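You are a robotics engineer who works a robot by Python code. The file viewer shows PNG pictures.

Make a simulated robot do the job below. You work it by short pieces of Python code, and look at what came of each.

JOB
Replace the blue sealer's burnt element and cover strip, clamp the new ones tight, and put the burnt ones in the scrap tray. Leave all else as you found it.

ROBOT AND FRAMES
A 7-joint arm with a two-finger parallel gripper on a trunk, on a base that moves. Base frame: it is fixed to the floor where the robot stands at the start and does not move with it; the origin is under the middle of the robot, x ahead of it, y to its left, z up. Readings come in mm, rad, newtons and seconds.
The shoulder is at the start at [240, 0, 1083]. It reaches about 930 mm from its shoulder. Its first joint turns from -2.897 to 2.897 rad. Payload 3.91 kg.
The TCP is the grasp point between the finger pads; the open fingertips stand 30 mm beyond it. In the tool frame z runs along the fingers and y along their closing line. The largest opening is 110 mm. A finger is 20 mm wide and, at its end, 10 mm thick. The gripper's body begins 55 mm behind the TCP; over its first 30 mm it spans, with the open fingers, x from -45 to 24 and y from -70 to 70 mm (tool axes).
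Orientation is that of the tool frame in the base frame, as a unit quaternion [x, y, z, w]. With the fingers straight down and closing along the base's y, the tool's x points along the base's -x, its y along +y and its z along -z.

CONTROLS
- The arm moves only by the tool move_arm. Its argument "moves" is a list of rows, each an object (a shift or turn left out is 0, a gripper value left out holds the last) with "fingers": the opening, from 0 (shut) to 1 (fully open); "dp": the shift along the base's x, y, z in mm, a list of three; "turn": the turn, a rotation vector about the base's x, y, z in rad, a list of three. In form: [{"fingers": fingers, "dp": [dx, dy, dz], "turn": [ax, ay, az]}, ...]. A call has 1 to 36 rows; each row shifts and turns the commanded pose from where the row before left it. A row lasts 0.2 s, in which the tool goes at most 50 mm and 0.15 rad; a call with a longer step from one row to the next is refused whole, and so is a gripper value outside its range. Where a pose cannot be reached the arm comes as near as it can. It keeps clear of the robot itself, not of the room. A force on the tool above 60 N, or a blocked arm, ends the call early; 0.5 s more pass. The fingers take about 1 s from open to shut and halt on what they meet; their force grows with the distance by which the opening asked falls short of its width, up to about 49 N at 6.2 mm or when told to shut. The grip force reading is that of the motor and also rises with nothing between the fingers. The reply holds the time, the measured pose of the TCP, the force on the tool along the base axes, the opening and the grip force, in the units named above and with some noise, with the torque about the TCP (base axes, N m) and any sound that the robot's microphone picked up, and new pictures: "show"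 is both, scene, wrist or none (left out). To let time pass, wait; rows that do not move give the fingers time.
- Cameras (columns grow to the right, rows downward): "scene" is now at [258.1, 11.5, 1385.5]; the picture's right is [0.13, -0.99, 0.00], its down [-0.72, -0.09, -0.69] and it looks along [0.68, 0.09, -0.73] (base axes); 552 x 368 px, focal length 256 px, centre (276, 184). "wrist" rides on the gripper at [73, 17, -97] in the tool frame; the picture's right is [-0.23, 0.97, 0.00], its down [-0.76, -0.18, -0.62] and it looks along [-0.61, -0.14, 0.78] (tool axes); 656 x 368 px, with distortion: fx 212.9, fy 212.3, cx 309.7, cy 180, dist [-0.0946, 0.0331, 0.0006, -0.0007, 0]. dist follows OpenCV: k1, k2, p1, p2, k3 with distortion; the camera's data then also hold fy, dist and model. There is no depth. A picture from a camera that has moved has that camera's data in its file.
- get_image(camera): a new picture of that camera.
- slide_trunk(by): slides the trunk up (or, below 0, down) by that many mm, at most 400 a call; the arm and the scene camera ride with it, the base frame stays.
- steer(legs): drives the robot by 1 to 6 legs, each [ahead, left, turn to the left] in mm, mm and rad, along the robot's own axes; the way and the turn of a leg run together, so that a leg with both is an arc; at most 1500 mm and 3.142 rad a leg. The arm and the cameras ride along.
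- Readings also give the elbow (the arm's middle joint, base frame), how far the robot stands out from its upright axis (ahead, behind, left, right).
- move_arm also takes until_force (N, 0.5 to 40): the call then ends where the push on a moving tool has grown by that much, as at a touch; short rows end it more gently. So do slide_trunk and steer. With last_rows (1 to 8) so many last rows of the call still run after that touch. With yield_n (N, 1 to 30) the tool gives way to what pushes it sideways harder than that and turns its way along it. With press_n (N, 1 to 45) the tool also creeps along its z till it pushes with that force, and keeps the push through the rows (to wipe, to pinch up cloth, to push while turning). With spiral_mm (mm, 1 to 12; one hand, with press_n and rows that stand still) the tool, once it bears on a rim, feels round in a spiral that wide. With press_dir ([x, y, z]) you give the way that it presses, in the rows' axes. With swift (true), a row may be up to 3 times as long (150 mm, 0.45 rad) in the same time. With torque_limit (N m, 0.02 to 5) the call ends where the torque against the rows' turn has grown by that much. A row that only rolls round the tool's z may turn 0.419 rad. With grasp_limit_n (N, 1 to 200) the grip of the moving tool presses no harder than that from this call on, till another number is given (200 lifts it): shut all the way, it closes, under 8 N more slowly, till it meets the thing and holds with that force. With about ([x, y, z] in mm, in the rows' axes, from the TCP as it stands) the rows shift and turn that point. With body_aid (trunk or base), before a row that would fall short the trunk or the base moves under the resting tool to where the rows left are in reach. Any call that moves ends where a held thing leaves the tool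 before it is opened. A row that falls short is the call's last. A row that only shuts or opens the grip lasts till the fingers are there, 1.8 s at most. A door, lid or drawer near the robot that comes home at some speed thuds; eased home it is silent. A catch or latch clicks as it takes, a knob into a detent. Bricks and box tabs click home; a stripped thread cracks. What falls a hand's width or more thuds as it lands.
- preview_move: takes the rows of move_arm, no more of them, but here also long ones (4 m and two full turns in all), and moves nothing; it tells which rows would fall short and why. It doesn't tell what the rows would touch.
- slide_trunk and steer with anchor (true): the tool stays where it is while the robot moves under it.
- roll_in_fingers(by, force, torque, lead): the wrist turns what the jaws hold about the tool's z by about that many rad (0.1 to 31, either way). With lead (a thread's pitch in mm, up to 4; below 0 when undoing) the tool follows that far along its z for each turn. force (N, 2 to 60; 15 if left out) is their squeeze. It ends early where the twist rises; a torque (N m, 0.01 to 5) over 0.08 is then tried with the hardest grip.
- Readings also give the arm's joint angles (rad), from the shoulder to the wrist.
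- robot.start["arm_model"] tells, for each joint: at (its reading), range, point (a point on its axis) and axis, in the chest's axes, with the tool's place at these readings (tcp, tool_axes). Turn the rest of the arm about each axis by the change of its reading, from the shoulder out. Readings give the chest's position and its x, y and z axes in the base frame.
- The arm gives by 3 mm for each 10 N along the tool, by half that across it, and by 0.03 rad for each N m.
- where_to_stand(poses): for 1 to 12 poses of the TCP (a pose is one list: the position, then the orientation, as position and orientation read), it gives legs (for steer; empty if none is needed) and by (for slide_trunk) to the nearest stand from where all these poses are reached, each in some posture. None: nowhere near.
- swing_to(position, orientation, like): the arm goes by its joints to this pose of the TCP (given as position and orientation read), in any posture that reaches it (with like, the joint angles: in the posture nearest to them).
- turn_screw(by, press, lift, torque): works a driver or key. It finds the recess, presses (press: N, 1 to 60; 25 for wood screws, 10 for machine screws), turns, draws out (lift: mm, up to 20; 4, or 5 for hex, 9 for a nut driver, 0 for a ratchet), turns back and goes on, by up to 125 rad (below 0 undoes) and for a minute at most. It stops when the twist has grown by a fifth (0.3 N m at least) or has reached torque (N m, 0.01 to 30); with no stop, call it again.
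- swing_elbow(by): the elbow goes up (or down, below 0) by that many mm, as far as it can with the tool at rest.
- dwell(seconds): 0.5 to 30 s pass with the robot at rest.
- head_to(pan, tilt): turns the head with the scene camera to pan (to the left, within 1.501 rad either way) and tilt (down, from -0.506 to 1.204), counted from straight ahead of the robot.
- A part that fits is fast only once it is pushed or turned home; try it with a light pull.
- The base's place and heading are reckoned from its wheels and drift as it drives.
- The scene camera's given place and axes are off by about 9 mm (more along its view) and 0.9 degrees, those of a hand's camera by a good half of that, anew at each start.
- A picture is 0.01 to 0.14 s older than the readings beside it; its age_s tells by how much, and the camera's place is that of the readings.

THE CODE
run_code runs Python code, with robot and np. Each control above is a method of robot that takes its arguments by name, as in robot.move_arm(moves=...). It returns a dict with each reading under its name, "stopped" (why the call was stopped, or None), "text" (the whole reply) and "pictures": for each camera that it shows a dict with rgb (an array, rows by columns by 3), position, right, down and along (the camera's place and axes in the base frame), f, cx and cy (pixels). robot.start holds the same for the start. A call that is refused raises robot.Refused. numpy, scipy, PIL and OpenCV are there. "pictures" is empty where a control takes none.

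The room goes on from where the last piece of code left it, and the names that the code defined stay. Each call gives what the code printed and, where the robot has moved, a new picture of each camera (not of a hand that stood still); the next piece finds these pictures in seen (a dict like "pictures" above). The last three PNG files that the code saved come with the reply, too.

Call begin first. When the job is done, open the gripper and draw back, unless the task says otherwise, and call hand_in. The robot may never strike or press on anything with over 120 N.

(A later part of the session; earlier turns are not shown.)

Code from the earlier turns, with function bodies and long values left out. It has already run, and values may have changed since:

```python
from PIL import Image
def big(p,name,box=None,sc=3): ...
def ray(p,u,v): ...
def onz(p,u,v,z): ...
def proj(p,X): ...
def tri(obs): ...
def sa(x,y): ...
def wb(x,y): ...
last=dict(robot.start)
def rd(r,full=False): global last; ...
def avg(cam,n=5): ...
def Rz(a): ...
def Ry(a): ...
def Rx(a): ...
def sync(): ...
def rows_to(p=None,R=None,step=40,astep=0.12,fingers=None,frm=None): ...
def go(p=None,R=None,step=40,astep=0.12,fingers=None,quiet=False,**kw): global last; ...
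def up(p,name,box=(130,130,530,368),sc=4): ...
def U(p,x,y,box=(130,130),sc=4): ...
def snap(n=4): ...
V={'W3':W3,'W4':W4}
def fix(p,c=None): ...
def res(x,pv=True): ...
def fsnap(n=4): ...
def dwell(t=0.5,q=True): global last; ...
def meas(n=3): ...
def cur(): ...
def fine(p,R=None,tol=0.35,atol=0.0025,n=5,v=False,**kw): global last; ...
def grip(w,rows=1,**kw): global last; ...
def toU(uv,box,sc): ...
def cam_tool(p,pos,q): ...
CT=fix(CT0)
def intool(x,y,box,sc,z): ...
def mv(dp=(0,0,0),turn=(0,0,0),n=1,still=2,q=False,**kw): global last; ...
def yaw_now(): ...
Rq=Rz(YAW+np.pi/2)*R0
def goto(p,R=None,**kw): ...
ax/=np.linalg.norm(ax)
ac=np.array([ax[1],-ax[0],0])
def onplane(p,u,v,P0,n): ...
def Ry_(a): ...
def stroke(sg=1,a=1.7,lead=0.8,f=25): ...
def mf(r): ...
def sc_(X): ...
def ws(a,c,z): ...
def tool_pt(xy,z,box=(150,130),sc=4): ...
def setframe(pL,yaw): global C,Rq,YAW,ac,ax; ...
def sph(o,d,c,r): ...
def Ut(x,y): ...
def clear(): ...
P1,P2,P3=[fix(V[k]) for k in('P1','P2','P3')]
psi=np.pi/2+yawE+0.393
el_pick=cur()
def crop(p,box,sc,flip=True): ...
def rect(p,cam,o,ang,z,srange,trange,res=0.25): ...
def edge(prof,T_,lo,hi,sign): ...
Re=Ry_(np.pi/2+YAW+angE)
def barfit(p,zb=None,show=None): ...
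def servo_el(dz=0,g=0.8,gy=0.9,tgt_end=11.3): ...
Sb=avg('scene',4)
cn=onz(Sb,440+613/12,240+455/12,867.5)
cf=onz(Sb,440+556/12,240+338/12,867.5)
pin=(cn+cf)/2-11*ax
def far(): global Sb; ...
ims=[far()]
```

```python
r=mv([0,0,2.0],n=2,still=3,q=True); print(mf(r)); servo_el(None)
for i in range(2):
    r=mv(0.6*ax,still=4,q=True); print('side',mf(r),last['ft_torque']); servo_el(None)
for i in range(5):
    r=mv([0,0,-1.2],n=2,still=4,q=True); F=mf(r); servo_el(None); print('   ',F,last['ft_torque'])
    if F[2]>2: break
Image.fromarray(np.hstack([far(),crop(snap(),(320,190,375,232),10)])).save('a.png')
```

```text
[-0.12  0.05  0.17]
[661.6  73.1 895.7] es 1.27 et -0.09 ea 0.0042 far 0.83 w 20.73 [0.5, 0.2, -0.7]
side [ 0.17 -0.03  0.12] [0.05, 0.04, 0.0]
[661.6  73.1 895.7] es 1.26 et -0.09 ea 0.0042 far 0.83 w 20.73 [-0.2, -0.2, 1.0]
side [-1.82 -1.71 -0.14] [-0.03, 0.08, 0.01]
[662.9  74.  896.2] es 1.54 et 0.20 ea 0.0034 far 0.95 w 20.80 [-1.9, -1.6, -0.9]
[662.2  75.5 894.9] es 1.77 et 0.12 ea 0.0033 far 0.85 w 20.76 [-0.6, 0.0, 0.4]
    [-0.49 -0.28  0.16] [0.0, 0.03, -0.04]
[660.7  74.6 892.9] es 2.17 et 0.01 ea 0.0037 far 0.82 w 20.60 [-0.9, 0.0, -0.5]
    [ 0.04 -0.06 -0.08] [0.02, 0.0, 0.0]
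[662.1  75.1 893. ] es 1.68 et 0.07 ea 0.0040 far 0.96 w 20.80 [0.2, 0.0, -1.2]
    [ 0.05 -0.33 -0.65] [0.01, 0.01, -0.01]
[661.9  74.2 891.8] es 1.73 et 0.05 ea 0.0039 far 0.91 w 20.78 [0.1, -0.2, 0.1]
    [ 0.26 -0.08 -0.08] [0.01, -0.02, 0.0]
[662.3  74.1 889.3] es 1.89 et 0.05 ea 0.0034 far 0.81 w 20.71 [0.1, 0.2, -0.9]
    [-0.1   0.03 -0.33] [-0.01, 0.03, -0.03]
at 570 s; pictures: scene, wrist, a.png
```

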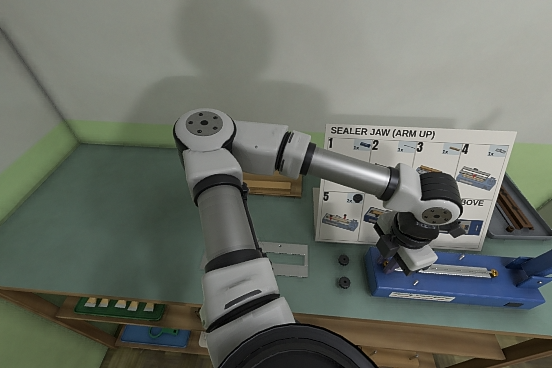

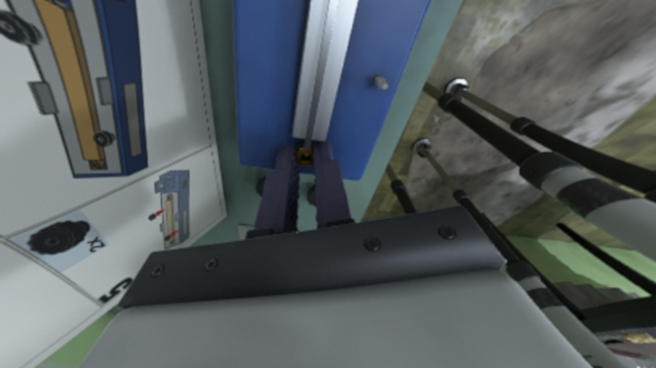

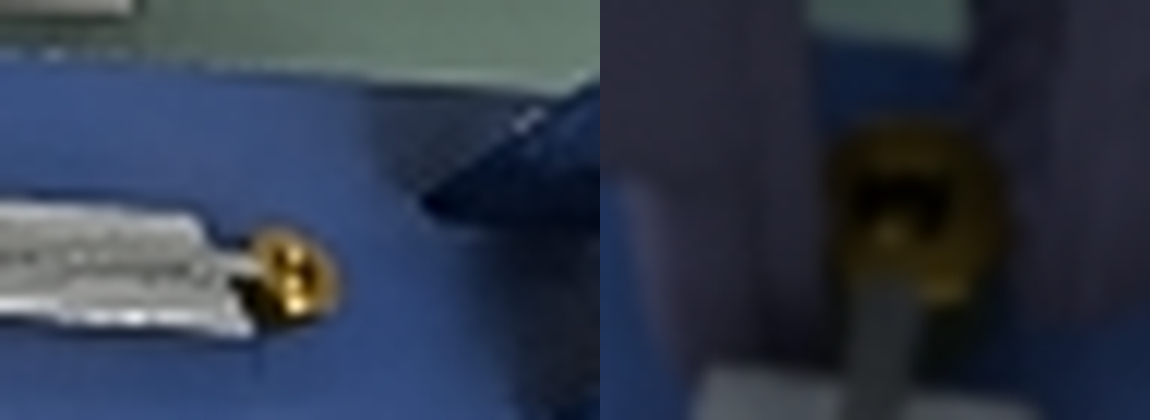

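```python
for i in range(5):
    r=mv([0,0,-1.0],n=1,still=4,q=True); F=mf(r); print(last['position'],F,last['ft_torque'])
    if F[2]>1.5: break
mv([0,0,0.4],q=True); rd(grip(19,3))
mv(1.0*ax,q=True); mv([0,0,20],n=8,q=True); sync()
go(ws(60,0,935),Ry_(1.0),quiet=True,fingers=1); go(ws(0,-10,950),Ry_(0.3),quiet=True)
V['R1']=snap(6); up(V['R1'],'a.png',(130,130,560,330),3.7)
go(ws(100,-20,905),Ry_(0.3),quiet=True); V['R2']=snap(6)
go(ws(-60,-20,920),Ry_(0.3),quiet=True); V['R3']=snap(6)
up(V['R2'],'b.png',(280,130,450,250),8); up(V['R3'],'c.png',(330,130,500,250),8)
```

```text
[662.3, 74.1, 889.3] [ 0.24 -0.06 -0.26] [0.03, -0.04, 0.01]
[661.7, 75.7, 888.7] [-0.26 -2.2   0.29] [-0.05, 0.01, 0.0]
[663.4, 74.5, 886.7] [-1.55 -1.09  0.38] [-0.11, 0.1, -0.04]
[663.3, 74.6, 886.7] [-0.67 -2.88  2.33] [-0.07, 0.03, -0.01]
t 576.6 pos [661.9, 74.6, 886.9] q [0.846, -0.533, -0.002, -0.007] F [0.3, 0.2, 0.4] T [0.02, 0.01, 0.01] w 18.7 gf 0.0 stop None
   > mean force: [-0.21, 0.16, 1.18]
   > joints allow a turn about the tool's z of: [3.491, -2.443]
at 586 s; pictures: scene, wrist, a.png, b.png, c.png
```

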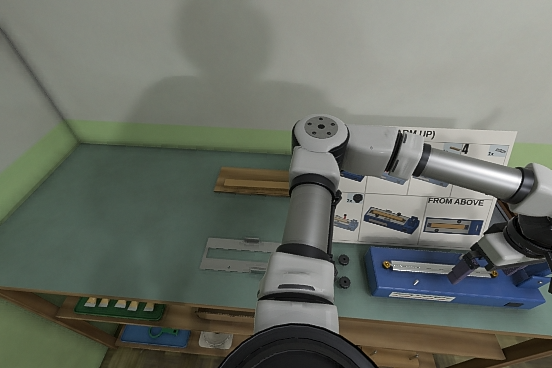

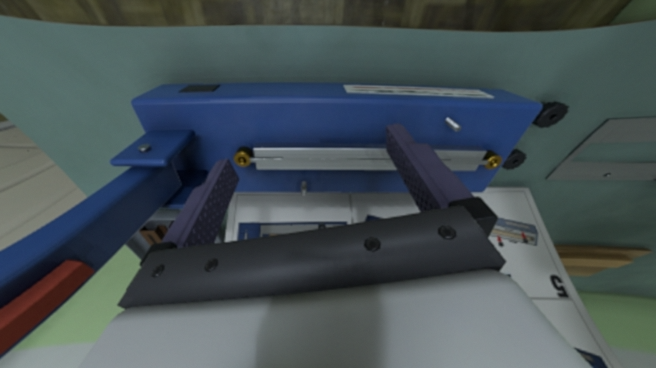

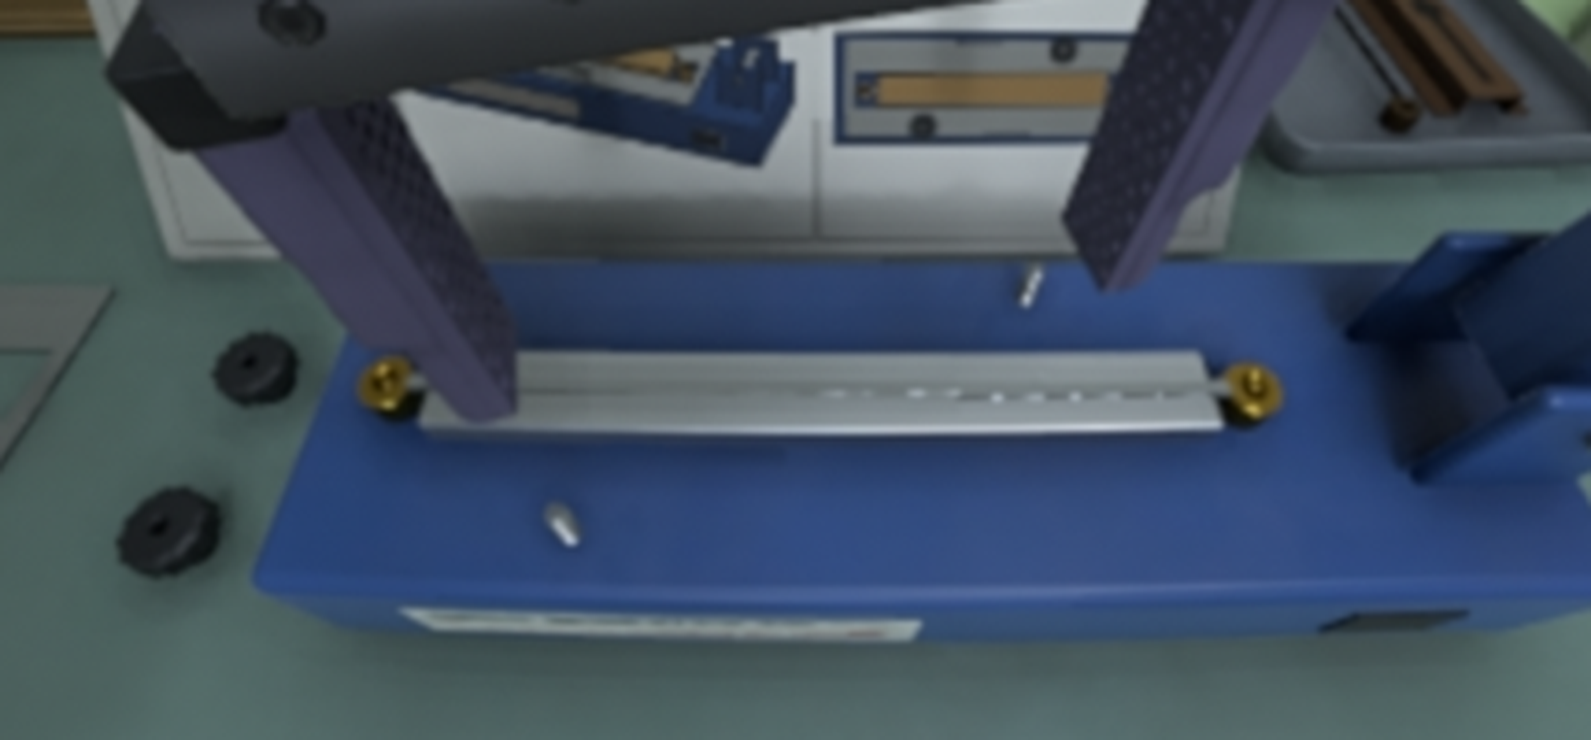

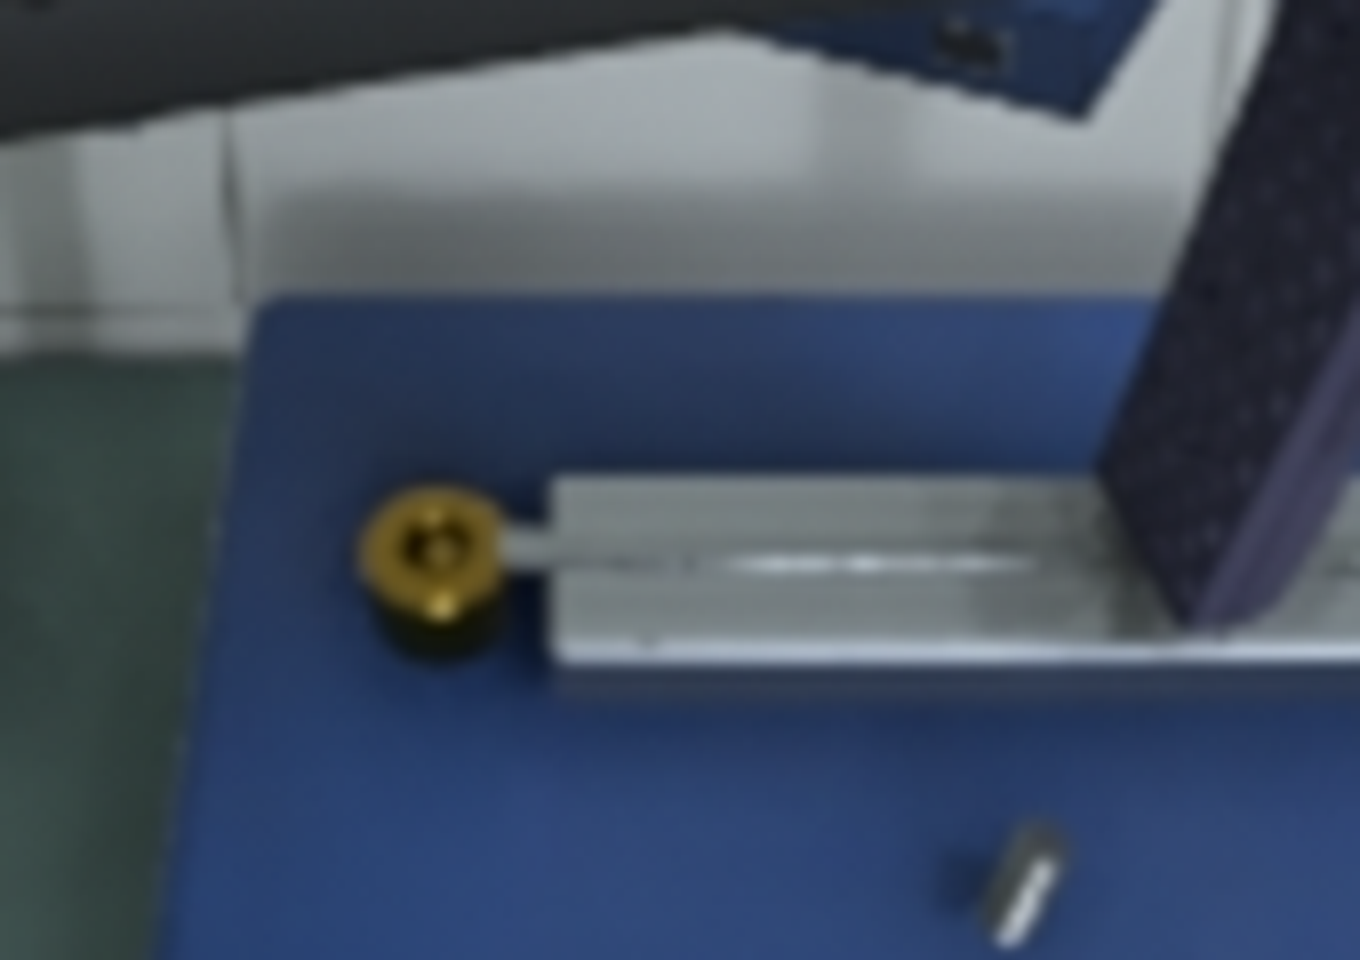

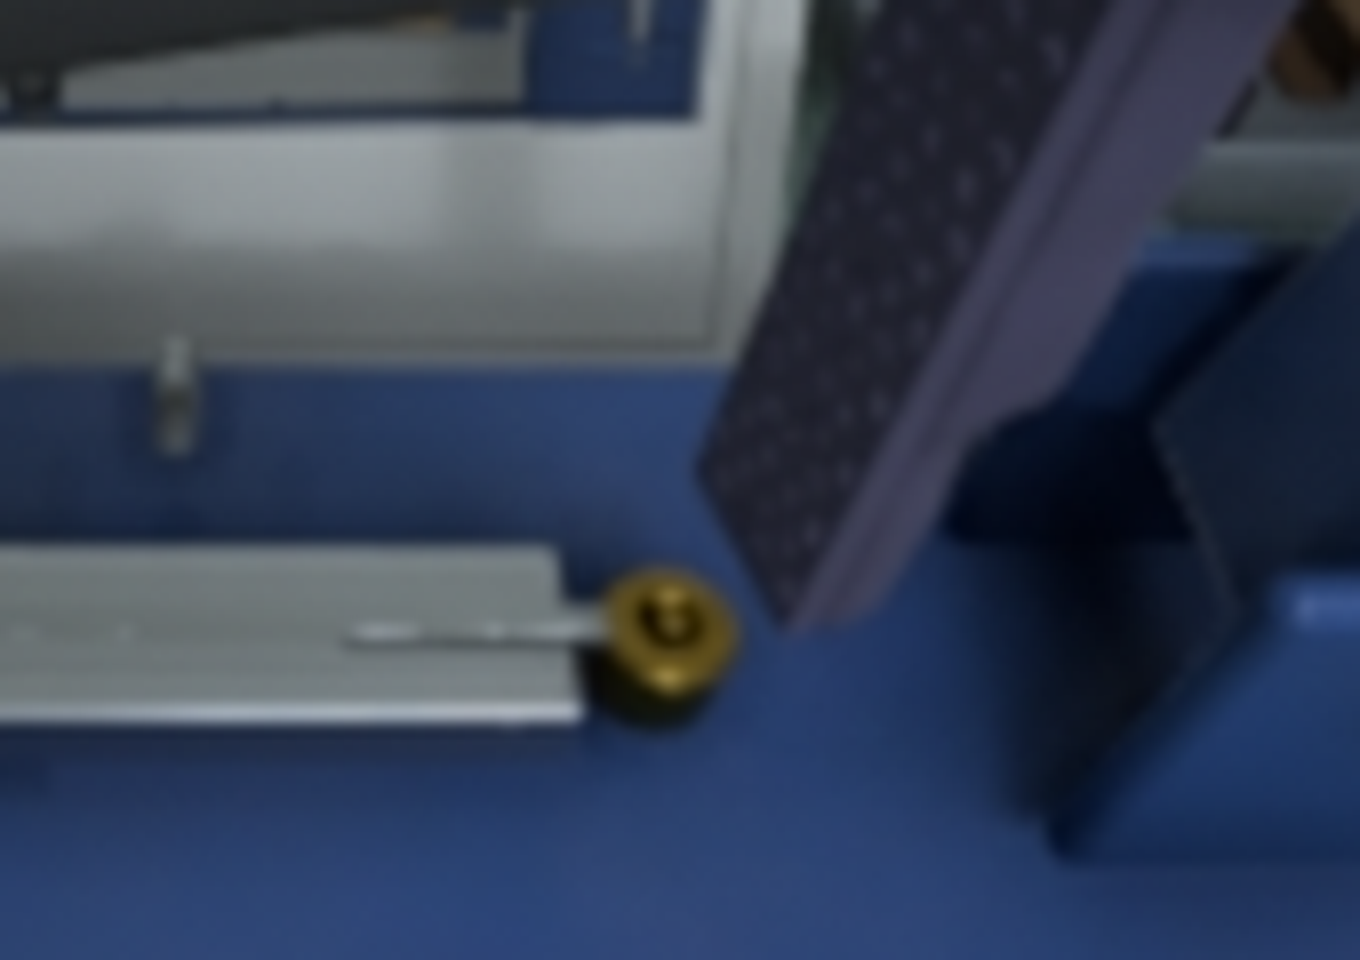

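```python
R1=fix(V['R1'])
for z in(865,868): 
    a=onz(*U(R1,387,383,(130,130),3.7),z); b=onz(*U(R1,1253,386,(130,130),3.7),z); print(z,a,b,np.linalg.norm(a-b),np.arctan2(b[0]-a[0],a[1]-b[1]))
stp=np.array([onz(*U(P2,x,y,(100,130),3.2),823.3) for x,y in((383,486),(1178,482),(1213,599),(347,602))]); sC=stp.mean(0)
dv=(stp[1]+stp[2]-stp[0]-stp[3])/2; yawS=np.arctan2(dv[0],-dv[1]); print(sC,np.linalg.norm(dv),yawS)
go(ws(40,0,960),Ry_(1.0),quiet=True); go([690,300,960],Ry_(1.6),quiet=True,fingers=42/110); go([780,400,940],quiet=True)
Rs_=Ry_(np.pi/2+yawS); tg=sC+dv/np.linalg.norm(dv)*30
go([tg[0],tg[1],900],Rs_,quiet=True); go([tg[0],tg[1],858],step=8,quiet=True); rd(last)
Wq=snap(6); up(Wq,'a.png',(250,130,480,368),5)
```

```text
865 [665.12  71.59 865.  ] [ 678.5  -153.11  865.  ] 225.09931665460667 0.05947844531290121
868 [663.76  69.7  868.  ] [ 676.92 -151.31  868.  ] 221.40119871294456 0.05947844531290125
[899.58 409.79 823.3 ] 200.36079706849267 0.0714936922718344
t 594.6 pos [903.0, 379.9, 857.3] q [0.733, -0.681, 0.0, 0.001] F [0.6, 0.3, 0.3] T [0.03, -0.01, 0.0] w 42.3 gf 0.0 stop None
   > joints allow a turn about the tool's z of: [2.094, -3.84]
at 595 s; pictures: scene, wrist, a.png
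```

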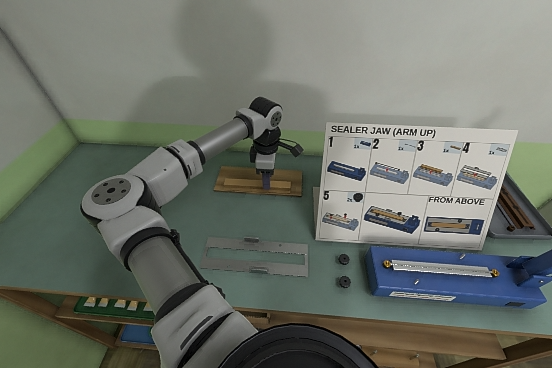

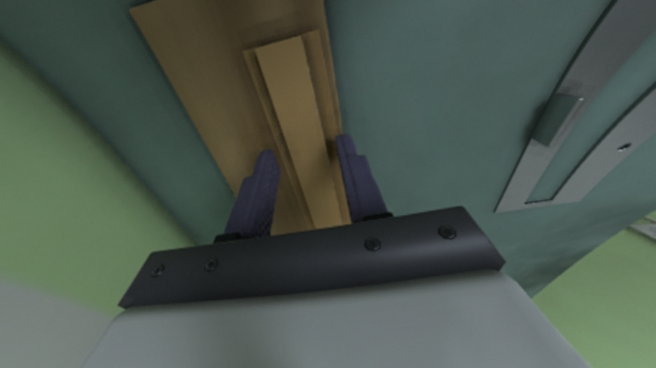

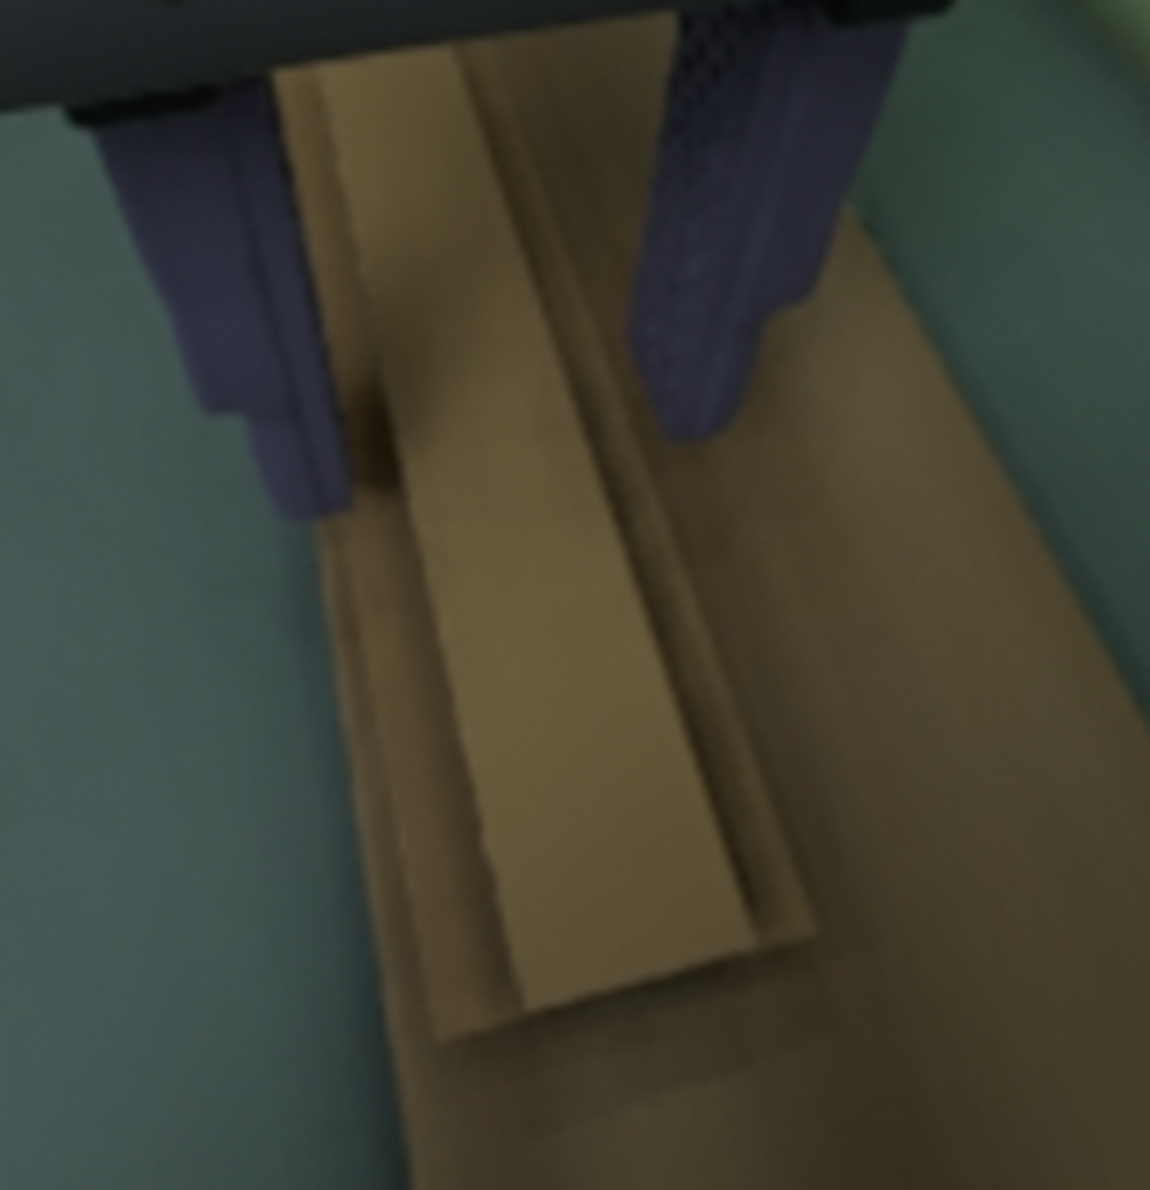

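```python
q=[intool(x,y,(250,130),5,36) for x,y in((527,1010),(755,945),(322,65),(452,45))]; print(q)
ey=(q[0][1]+q[1][1])/2*0.55+(q[2][1]+q[3][1])/2*0.45; print(ey)
d=cur()[1].apply([0,ey,0]); mv([d[0],d[1],-8],n=2,q=True)
r=mv([0,0,-8],n=4,still=0,until_force=3)
rd(grip(0,3,grasp_limit_n=8)); rd(grip(0,3,grasp_limit_n=18))
Wa=snap(6); mv([0,0,25],n=5); Wb=snap(6)
Image.fromarray(np.hstack([crop(w,(290,150,440,368),5) for w in(Wa,Wb)])).save('a.png')
```

```text
[array([70.24, 14.63, 36.  ]), array([ 70.31, -11.09,  36.  ]), array([-87.35,  13.5 ,  36.  ]), array([-87.18, -12.15,  36.  ])]
1.275893292076041
t 596.6 pos [902.6, 379.7, 841.3] q [0.733, -0.681, 0.0, 0.001] F [-0.2, -0.4, -0.4] T [-0.04, 0.01, 0.03] w 42.3 gf 0.1 stop None
   > joints allow a turn about the tool's z of: [2.094, -4.014]
t 599.2 pos [902.7, 379.7, 841.3] q [0.733, -0.681, 0.0, 0.001] F [0.5, -0.7, -0.2] T [0.04, -0.04, -0.01] w 26.8 gf 9.0 stop None
   > mean force: [-0.18, 0.03, 0.14]
   > joints allow a turn about the tool's z of: [2.094, -4.014]
t 600.2 pos [902.7, 379.7, 841.3] q [0.733, -0.681, 0.0, 0.001] F [0.3, -0.4, 0.3] T [-0.01, 0.0, 0.03] w 26.4 gf 14.5 stop None
   > mean force: [-0.06, -0.08, 0.08]
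   > joints allow a turn about the tool's z of: [2.094, -4.014]
t 601.7 pos [900.9, 379.5, 867.1] q [0.733, -0.681, 0.0, 0.001] F [-0.2, -0.2, -0.4] T [-0.02, -0.01, 0.0] w 26.4 gf 15.1 stop None
   > mean force: [-0.31, 0.36, -0.12]
   > joints allow a turn about the tool's z of: [2.094, -4.014]
at 602 s; pictures: scene, wrist, a.png
```

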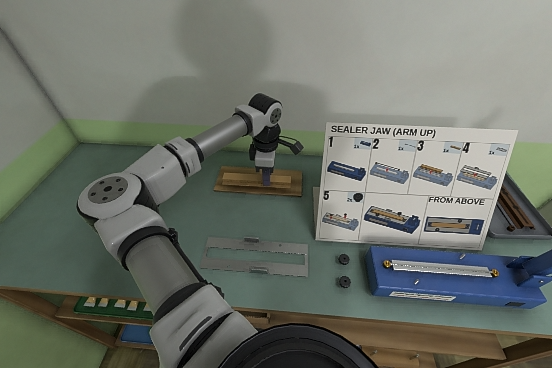

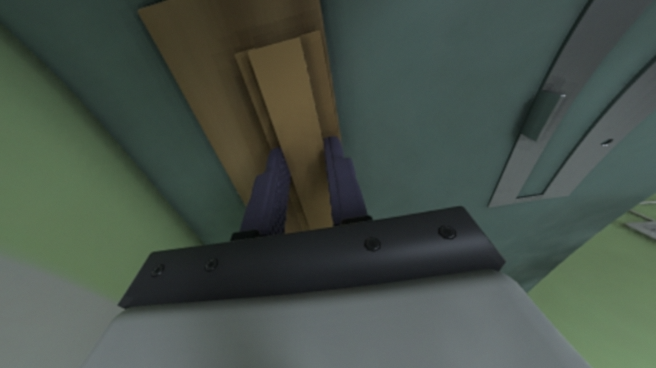

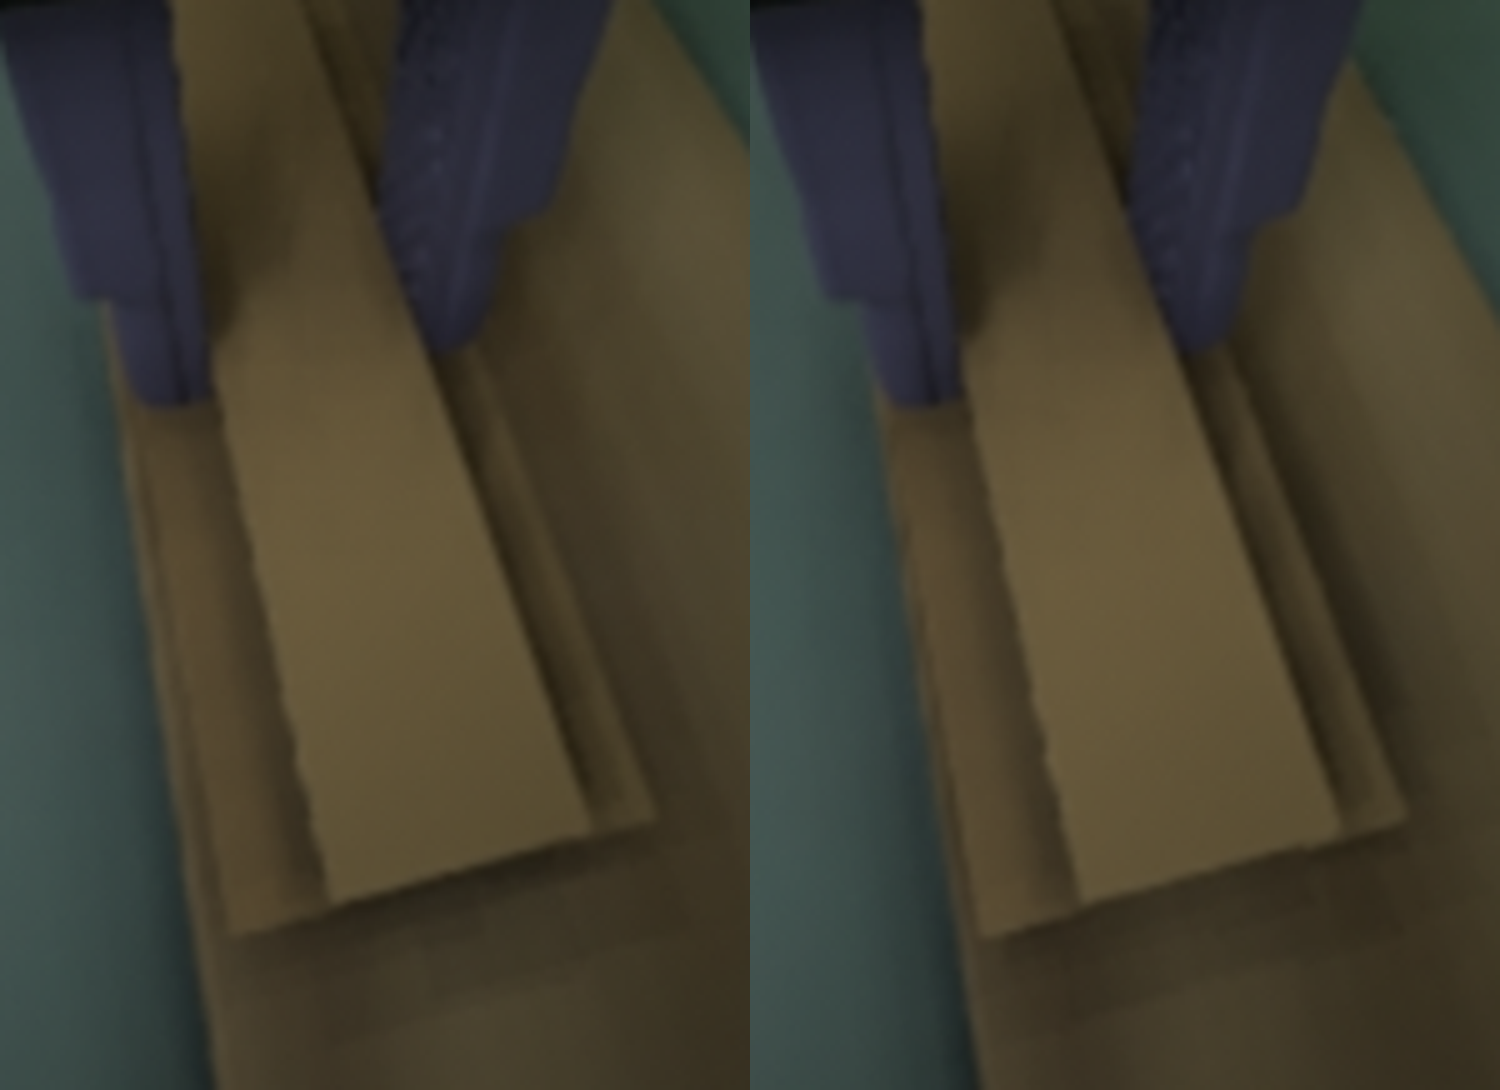

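```python
sync(); go([890,390,940],step=20,quiet=True); go([700,380,945],step=25,quiet=True)
setframe([663.3,70.3,868],0.0575)
go([690,200,945],Rq,step=25,quiet=True); go(ws(-30,0,940),Rq,step=25,quiet=True); go(ws(-30,0,912),step=6,quiet=True,until_force=3)
print(last['position'],last['joint angles'])
def bodyfit(p,ztcp,zs=856,show=None,sr=(20,70)):
    im,S,T_=rect(p,CT,[0,0],0,ztcp-zs,(-60,90),(-70,70))
    g=im[:,:,2]-im[:,:,1]
    pts=[]
    for s0 in list(range(sr[0],sr[1],6)):
        pr=g[(S>s0)&(S<s0+6)].mean(0)
        pts.append((s0+3,edge(pr,T_,-56,-40,1),edge(pr,T_,40,56,-1)))
    pts=np.array(pts); mid=(pts[:,1]+pts[:,2])/2; k=np.polyfit(pts[:,0],mid,1); w=np.mean(pts[:,2]-pts[:,1])
    if show: Image.fromarray(np.clip(im*1.5,0,255).astype(np.uint8).transpose(1,0,2)).resize((1200,1120),Image.LANCZOS).save(show)
    return np.array([k[1],k[0]*1000,w,np.std(mid-np.polyval(k,pts[:,0]))])
print('old seat',bodyfit(V['StSeat'],895.1,858),'old up',bodyfit(V['StUp'],909.6,858,show='b.png'))
Wq=snap(6); print('now',bodyfit(Wq,last['position'][2],show='a.png'))
def stripfit(p,z):
    im,S,T_=rect(p,CT,[0,0],0,z,(10,90),(-20,20)); g=im[:,:,0]; pts=[]
    for s0 in range(18,62,6):
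        pr=g[(S>s0)&(S<s0+6)].mean(0); pts.append((s0+3,edge(pr,T_,-16,-9,1),edge(pr,T_,10,17,-1)))
    pts=np.array(pts); mid=(pts[:,1]+pts[:,2])/2; k=np.polyfit(pts[:,0],mid,1)
    return np.array([k[1],k[0]*1000,np.mean(pts[:,2]-pts[:,1])]), edge(g[:,(T_>-8)&(T_<8)].mean(1),S,55,80,-1)
print(stripfit(Wq,22),stripfit(V['StSeat'],24.5))
```

```text
[672.2, -70.3, 911.8] [-0.161, 1.719, 1.58, 1.99, 1.44, 1.499, -0.293]
old seat [ 0.65 -4.09 93.46  0.02] old up [ 0.27 -5.99 93.87  0.04]
now [ 0.84  1.97 94.76  0.02]
code61:13: RuntimeWarning: invalid value encountered in scalar divide
  j=slice(max(i-4,0),i+5); w=np.clip(g[j]-0.4*g[i],0,None); return float((w*T_[j]).sum()/w.sum())
(array([ 0.77,  9.38, 26.54]), 73.06423307196759) (array([ 1.16, -6.79, 26.01]), nan)
at 611 s; pictures: scene, wrist, b.png, a.png
```

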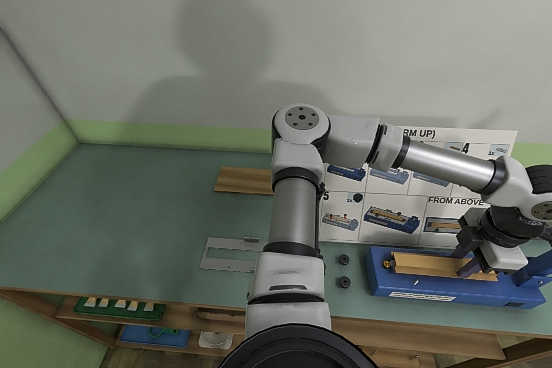

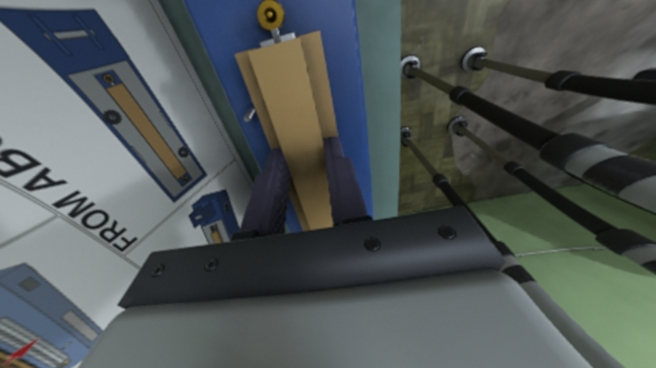

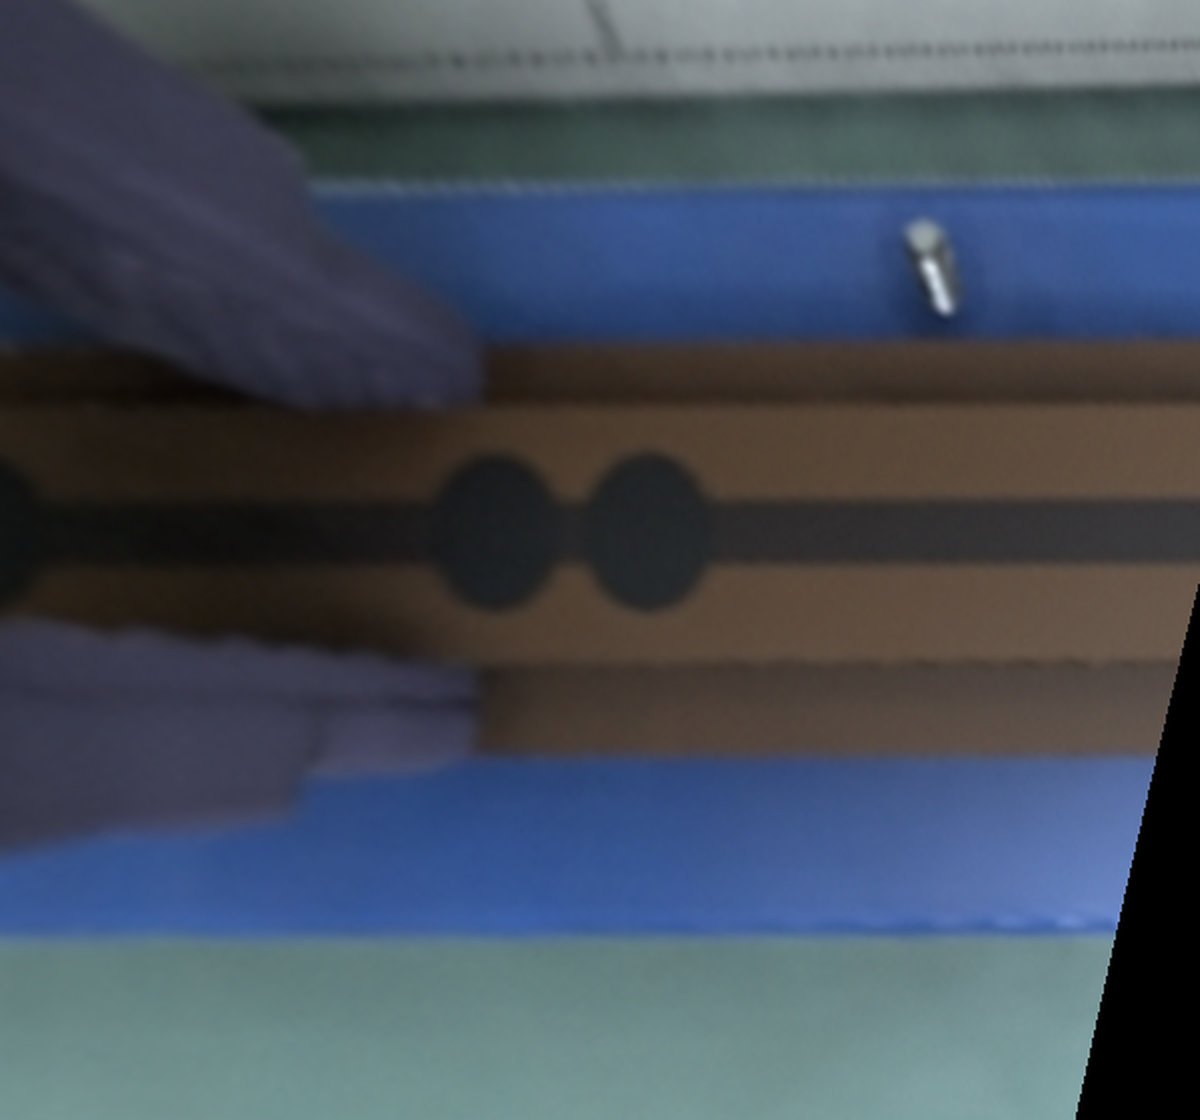

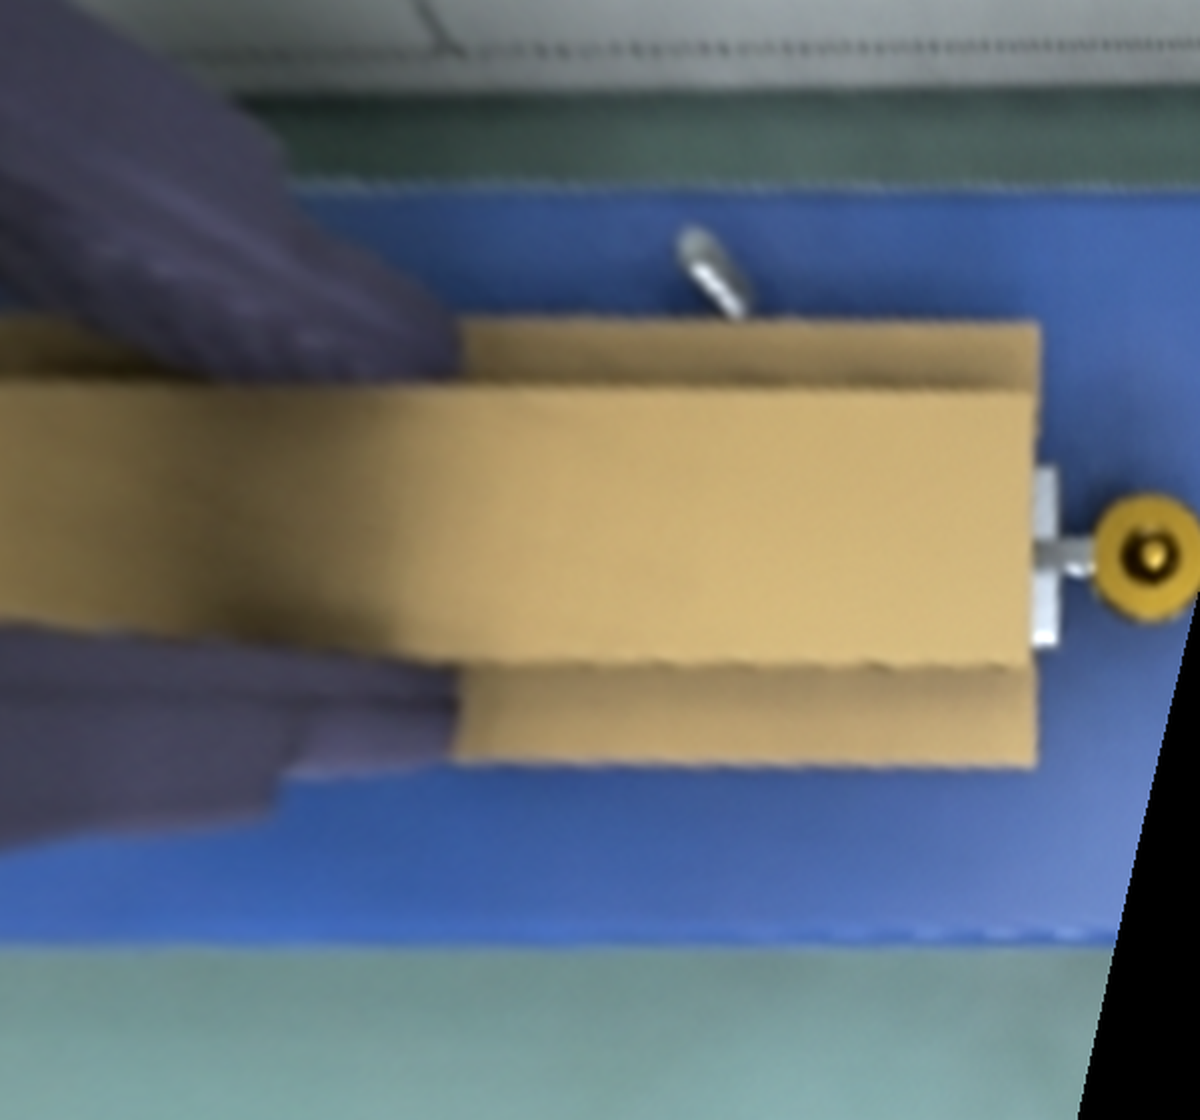

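```python
def servo_st(dz=0,dx=0):
    b=bodyfit(snap(4),last['position'][2],857); pc,Rc=cur()
    et=b[0]-0.77; ea=b[1]/1000-0.0105
    print(pc,'et %.2f ea %.4f w %.2f'%(et,ea,b[2]),mf(last),last['ft_torque'])
    if dz is None: return
    d=Rc.apply([dx,0.7*et if abs(et)>0.3 else 0,0])
    mv([d[0],d[1],dz],turn=[0,0,-0.7*ea if abs(ea)>0.003 else 0],n=2,still=3,q=True)
servo_st(-3,1.3); servo_st(-3); servo_st(-2); servo_st(-1)
for i in range(10):
    servo_st(None)
    if mf(last)[2]>1.5: break
    mv([0,0,-1.6],n=2,still=3,q=True)
Wq=snap(6); bodyfit(Wq,last['position'][2],868,show='a.png') if False else None
up(Wq,'a.png',(290,150,470,368),5); Sb=avg('scene',4); big(Sb,'b.png',(360,220,530,310),8)
```

```text
[672.2 -70.3 911.8] et 0.22 ea -0.0085 w 94.09 [-0.5 -0.2 -0.3] [0.01, 0.0, 0.0]
[671.4 -70.7 908.4] et -0.53 ea 0.0003 w 94.00 [-0.23 -0.08 -0.41] [-0.03, -0.01, -0.02]
[672.1 -71.5 906.2] et 0.17 ea 0.0006 w 94.18 [ 0.02 -0.18 -0.38] [-0.02, 0.0, 0.02]
[672.3 -70.  904.7] et 0.24 ea -0.0004 w 94.21 [ 0.19  0.35 -0.21] [-0.01, 0.01, -0.01]
[672.  -70.2 902.8] et 0.22 ea 0.0015 w 93.99 [ 0.29  0.14 -0.27] [-0.03, 0.03, -0.03]
[670.8 -70.1 899.8] et 0.56 ea 0.0003 w 93.03 [ 0.33  0.02 -0.38] [-0.02, 0.0, 0.02]
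[671.8 -69.5 898.4] et 0.54 ea 0.0001 w 93.16 [-0.25 -0.32  0.02] [0.01, 0.01, -0.02]
[671.8 -71.1 899.9] et 0.21 ea 0.0002 w 94.85 [-0.05  0.   -0.17] [0.03, -0.01, 0.02]
[672.5 -71.  896.3] et 0.44 ea 0.0009 w 93.87 [-0.43  0.03 -0.56] [0.0, -0.04, 0.03]
[672.3 -71.4 893.7] et 0.70 ea 0.0002 w 92.73 [-0.1  -0.24  0.01] [0.0, -0.01, 0.04]
[671.7 -71.6 893.2] et 0.59 ea 0.0009 w 93.49 [ 0.35  0.02 -0.23] [0.0, 0.02, 0.01]
[673.2 -71.  892. ] et 0.49 ea 0.0013 w 94.06 [-0.13 -0.16 -0.21] [-0.01, 0.01, 0.0]
[673.7 -70.9 890.5] et 0.60 ea 0.0007 w 93.69 [ 0.13 -0.31  0.32] [0.03, 0.02, 0.0]
[673.7 -70.9 890.5] et 0.60 ea 0.0003 w 93.74 [0.15 0.1  4.39] [0.03, 0.04, -0.03]
at 626 s; pictures: scene, wrist, a.png, b.png
```

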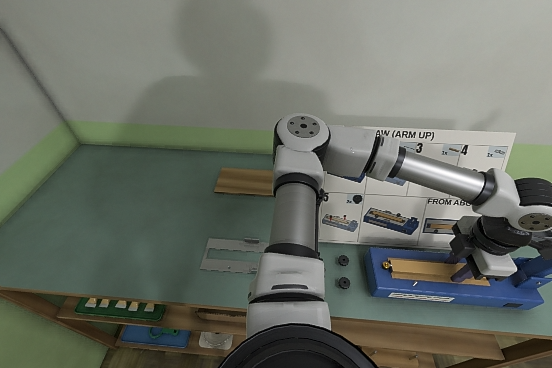

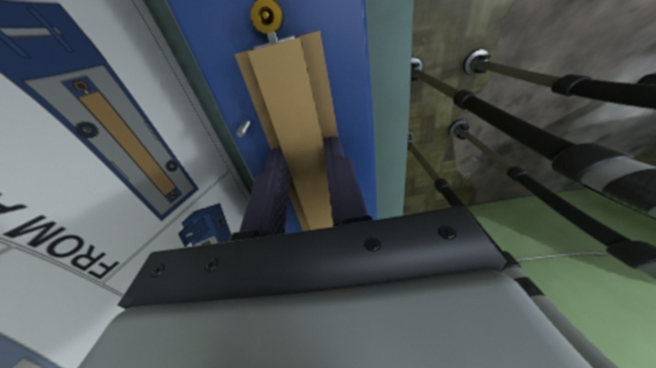

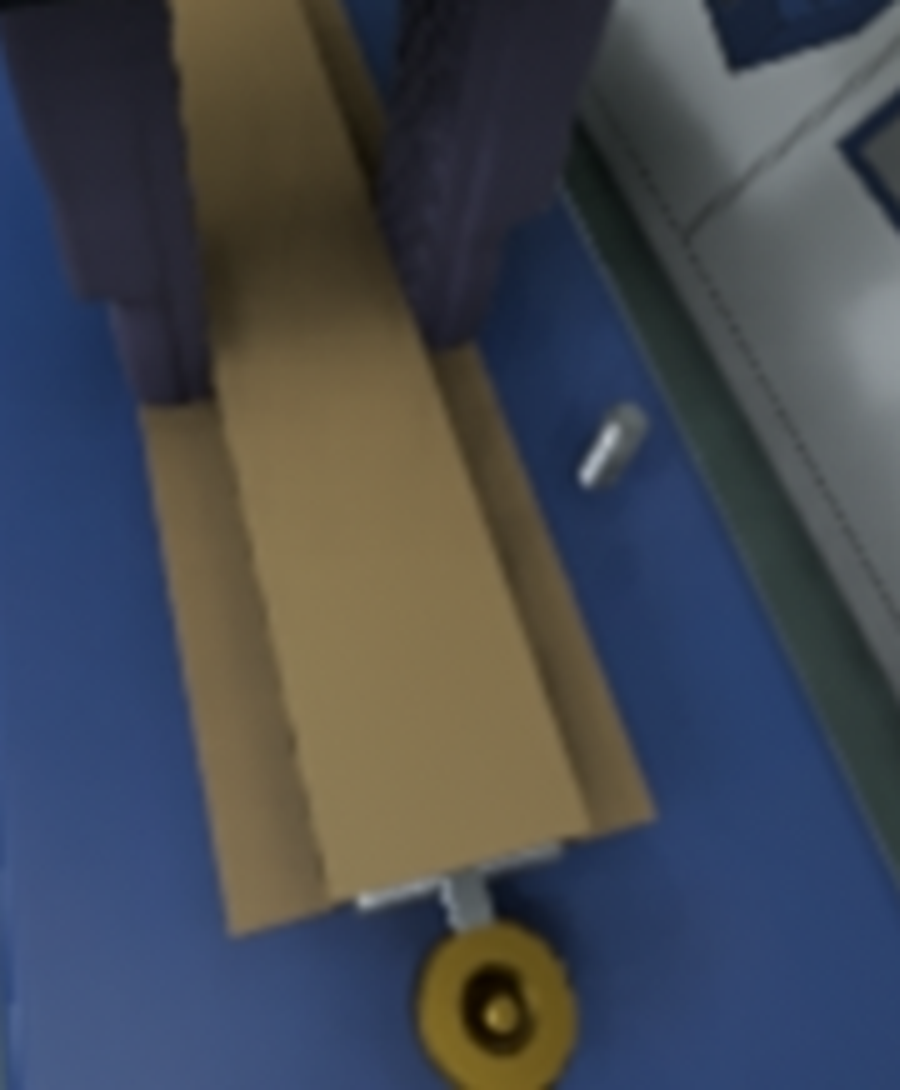

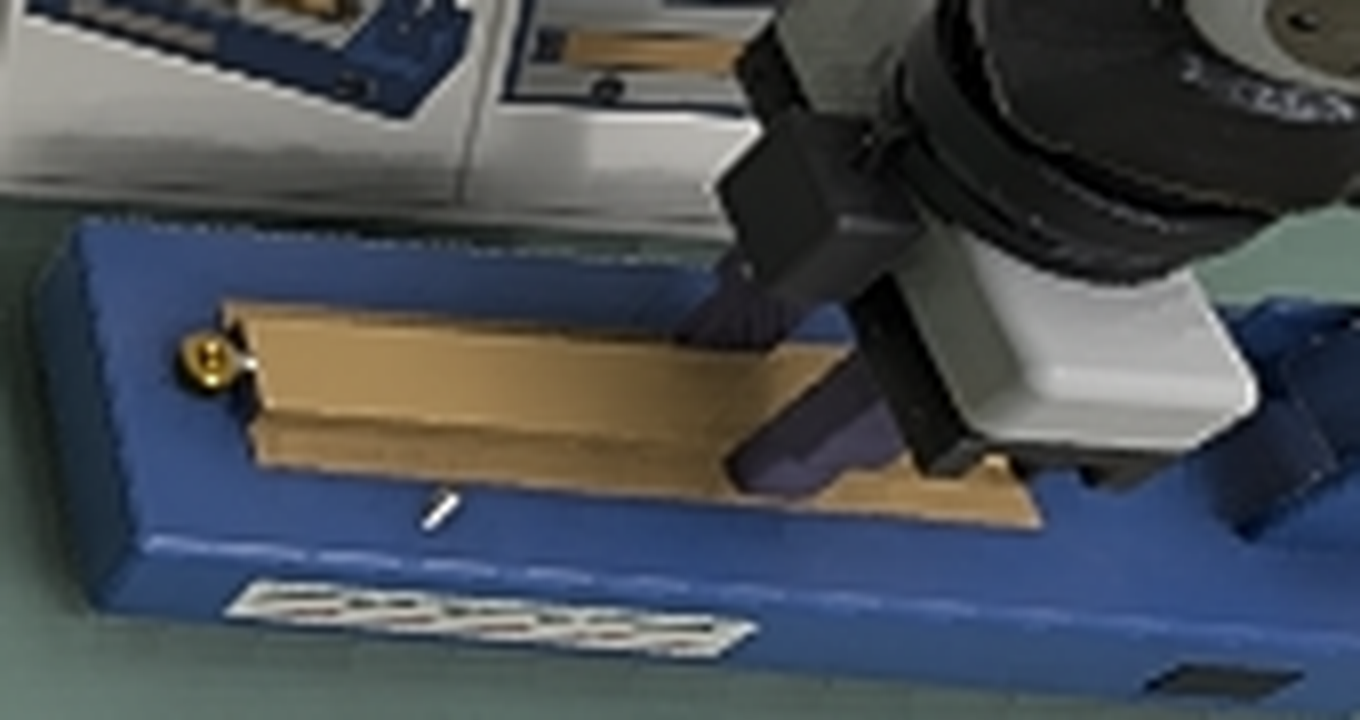

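```python
mv([0,0,1.5],q=True); mv(-1.3*ax,q=True,still=3); servo_st(None)
for i in range(4):
    mv([0,0,-0.7],still=3,q=True)
    if mf(last)[2]>1.0: break
servo_st(None); up(snap(),'a.png',(320,290,450,368),6)
grip(38,2); mv([0,0,25],n=6,q=True); sync()
go(ws(0,0,940),quiet=True); go(ws(0,-10,950),Ry_(0.3),quiet=True,fingers=1)
V['T1']=snap(6); up(V['T1'],'b.png',(130,130,560,330),3.7)
go(ws(75,0,925),Rq,quiet=True); V['T2']=snap(6); up(V['T2'],'c.png',(230,130,480,368),5)
```

```text
[672.3 -71.4 890.7] et 0.60 ea 0.0013 w 93.86 [-0.18  1.24  2.44] [0.02, 0.0, -0.01]
[672.3 -71.4 890.7] et 0.63 ea 0.0007 w 93.87 [0.3  0.75 2.61] [0.08, 0.02, 0.0]
at 637 s; pictures: scene, wrist, a.png, b.png, c.png
```

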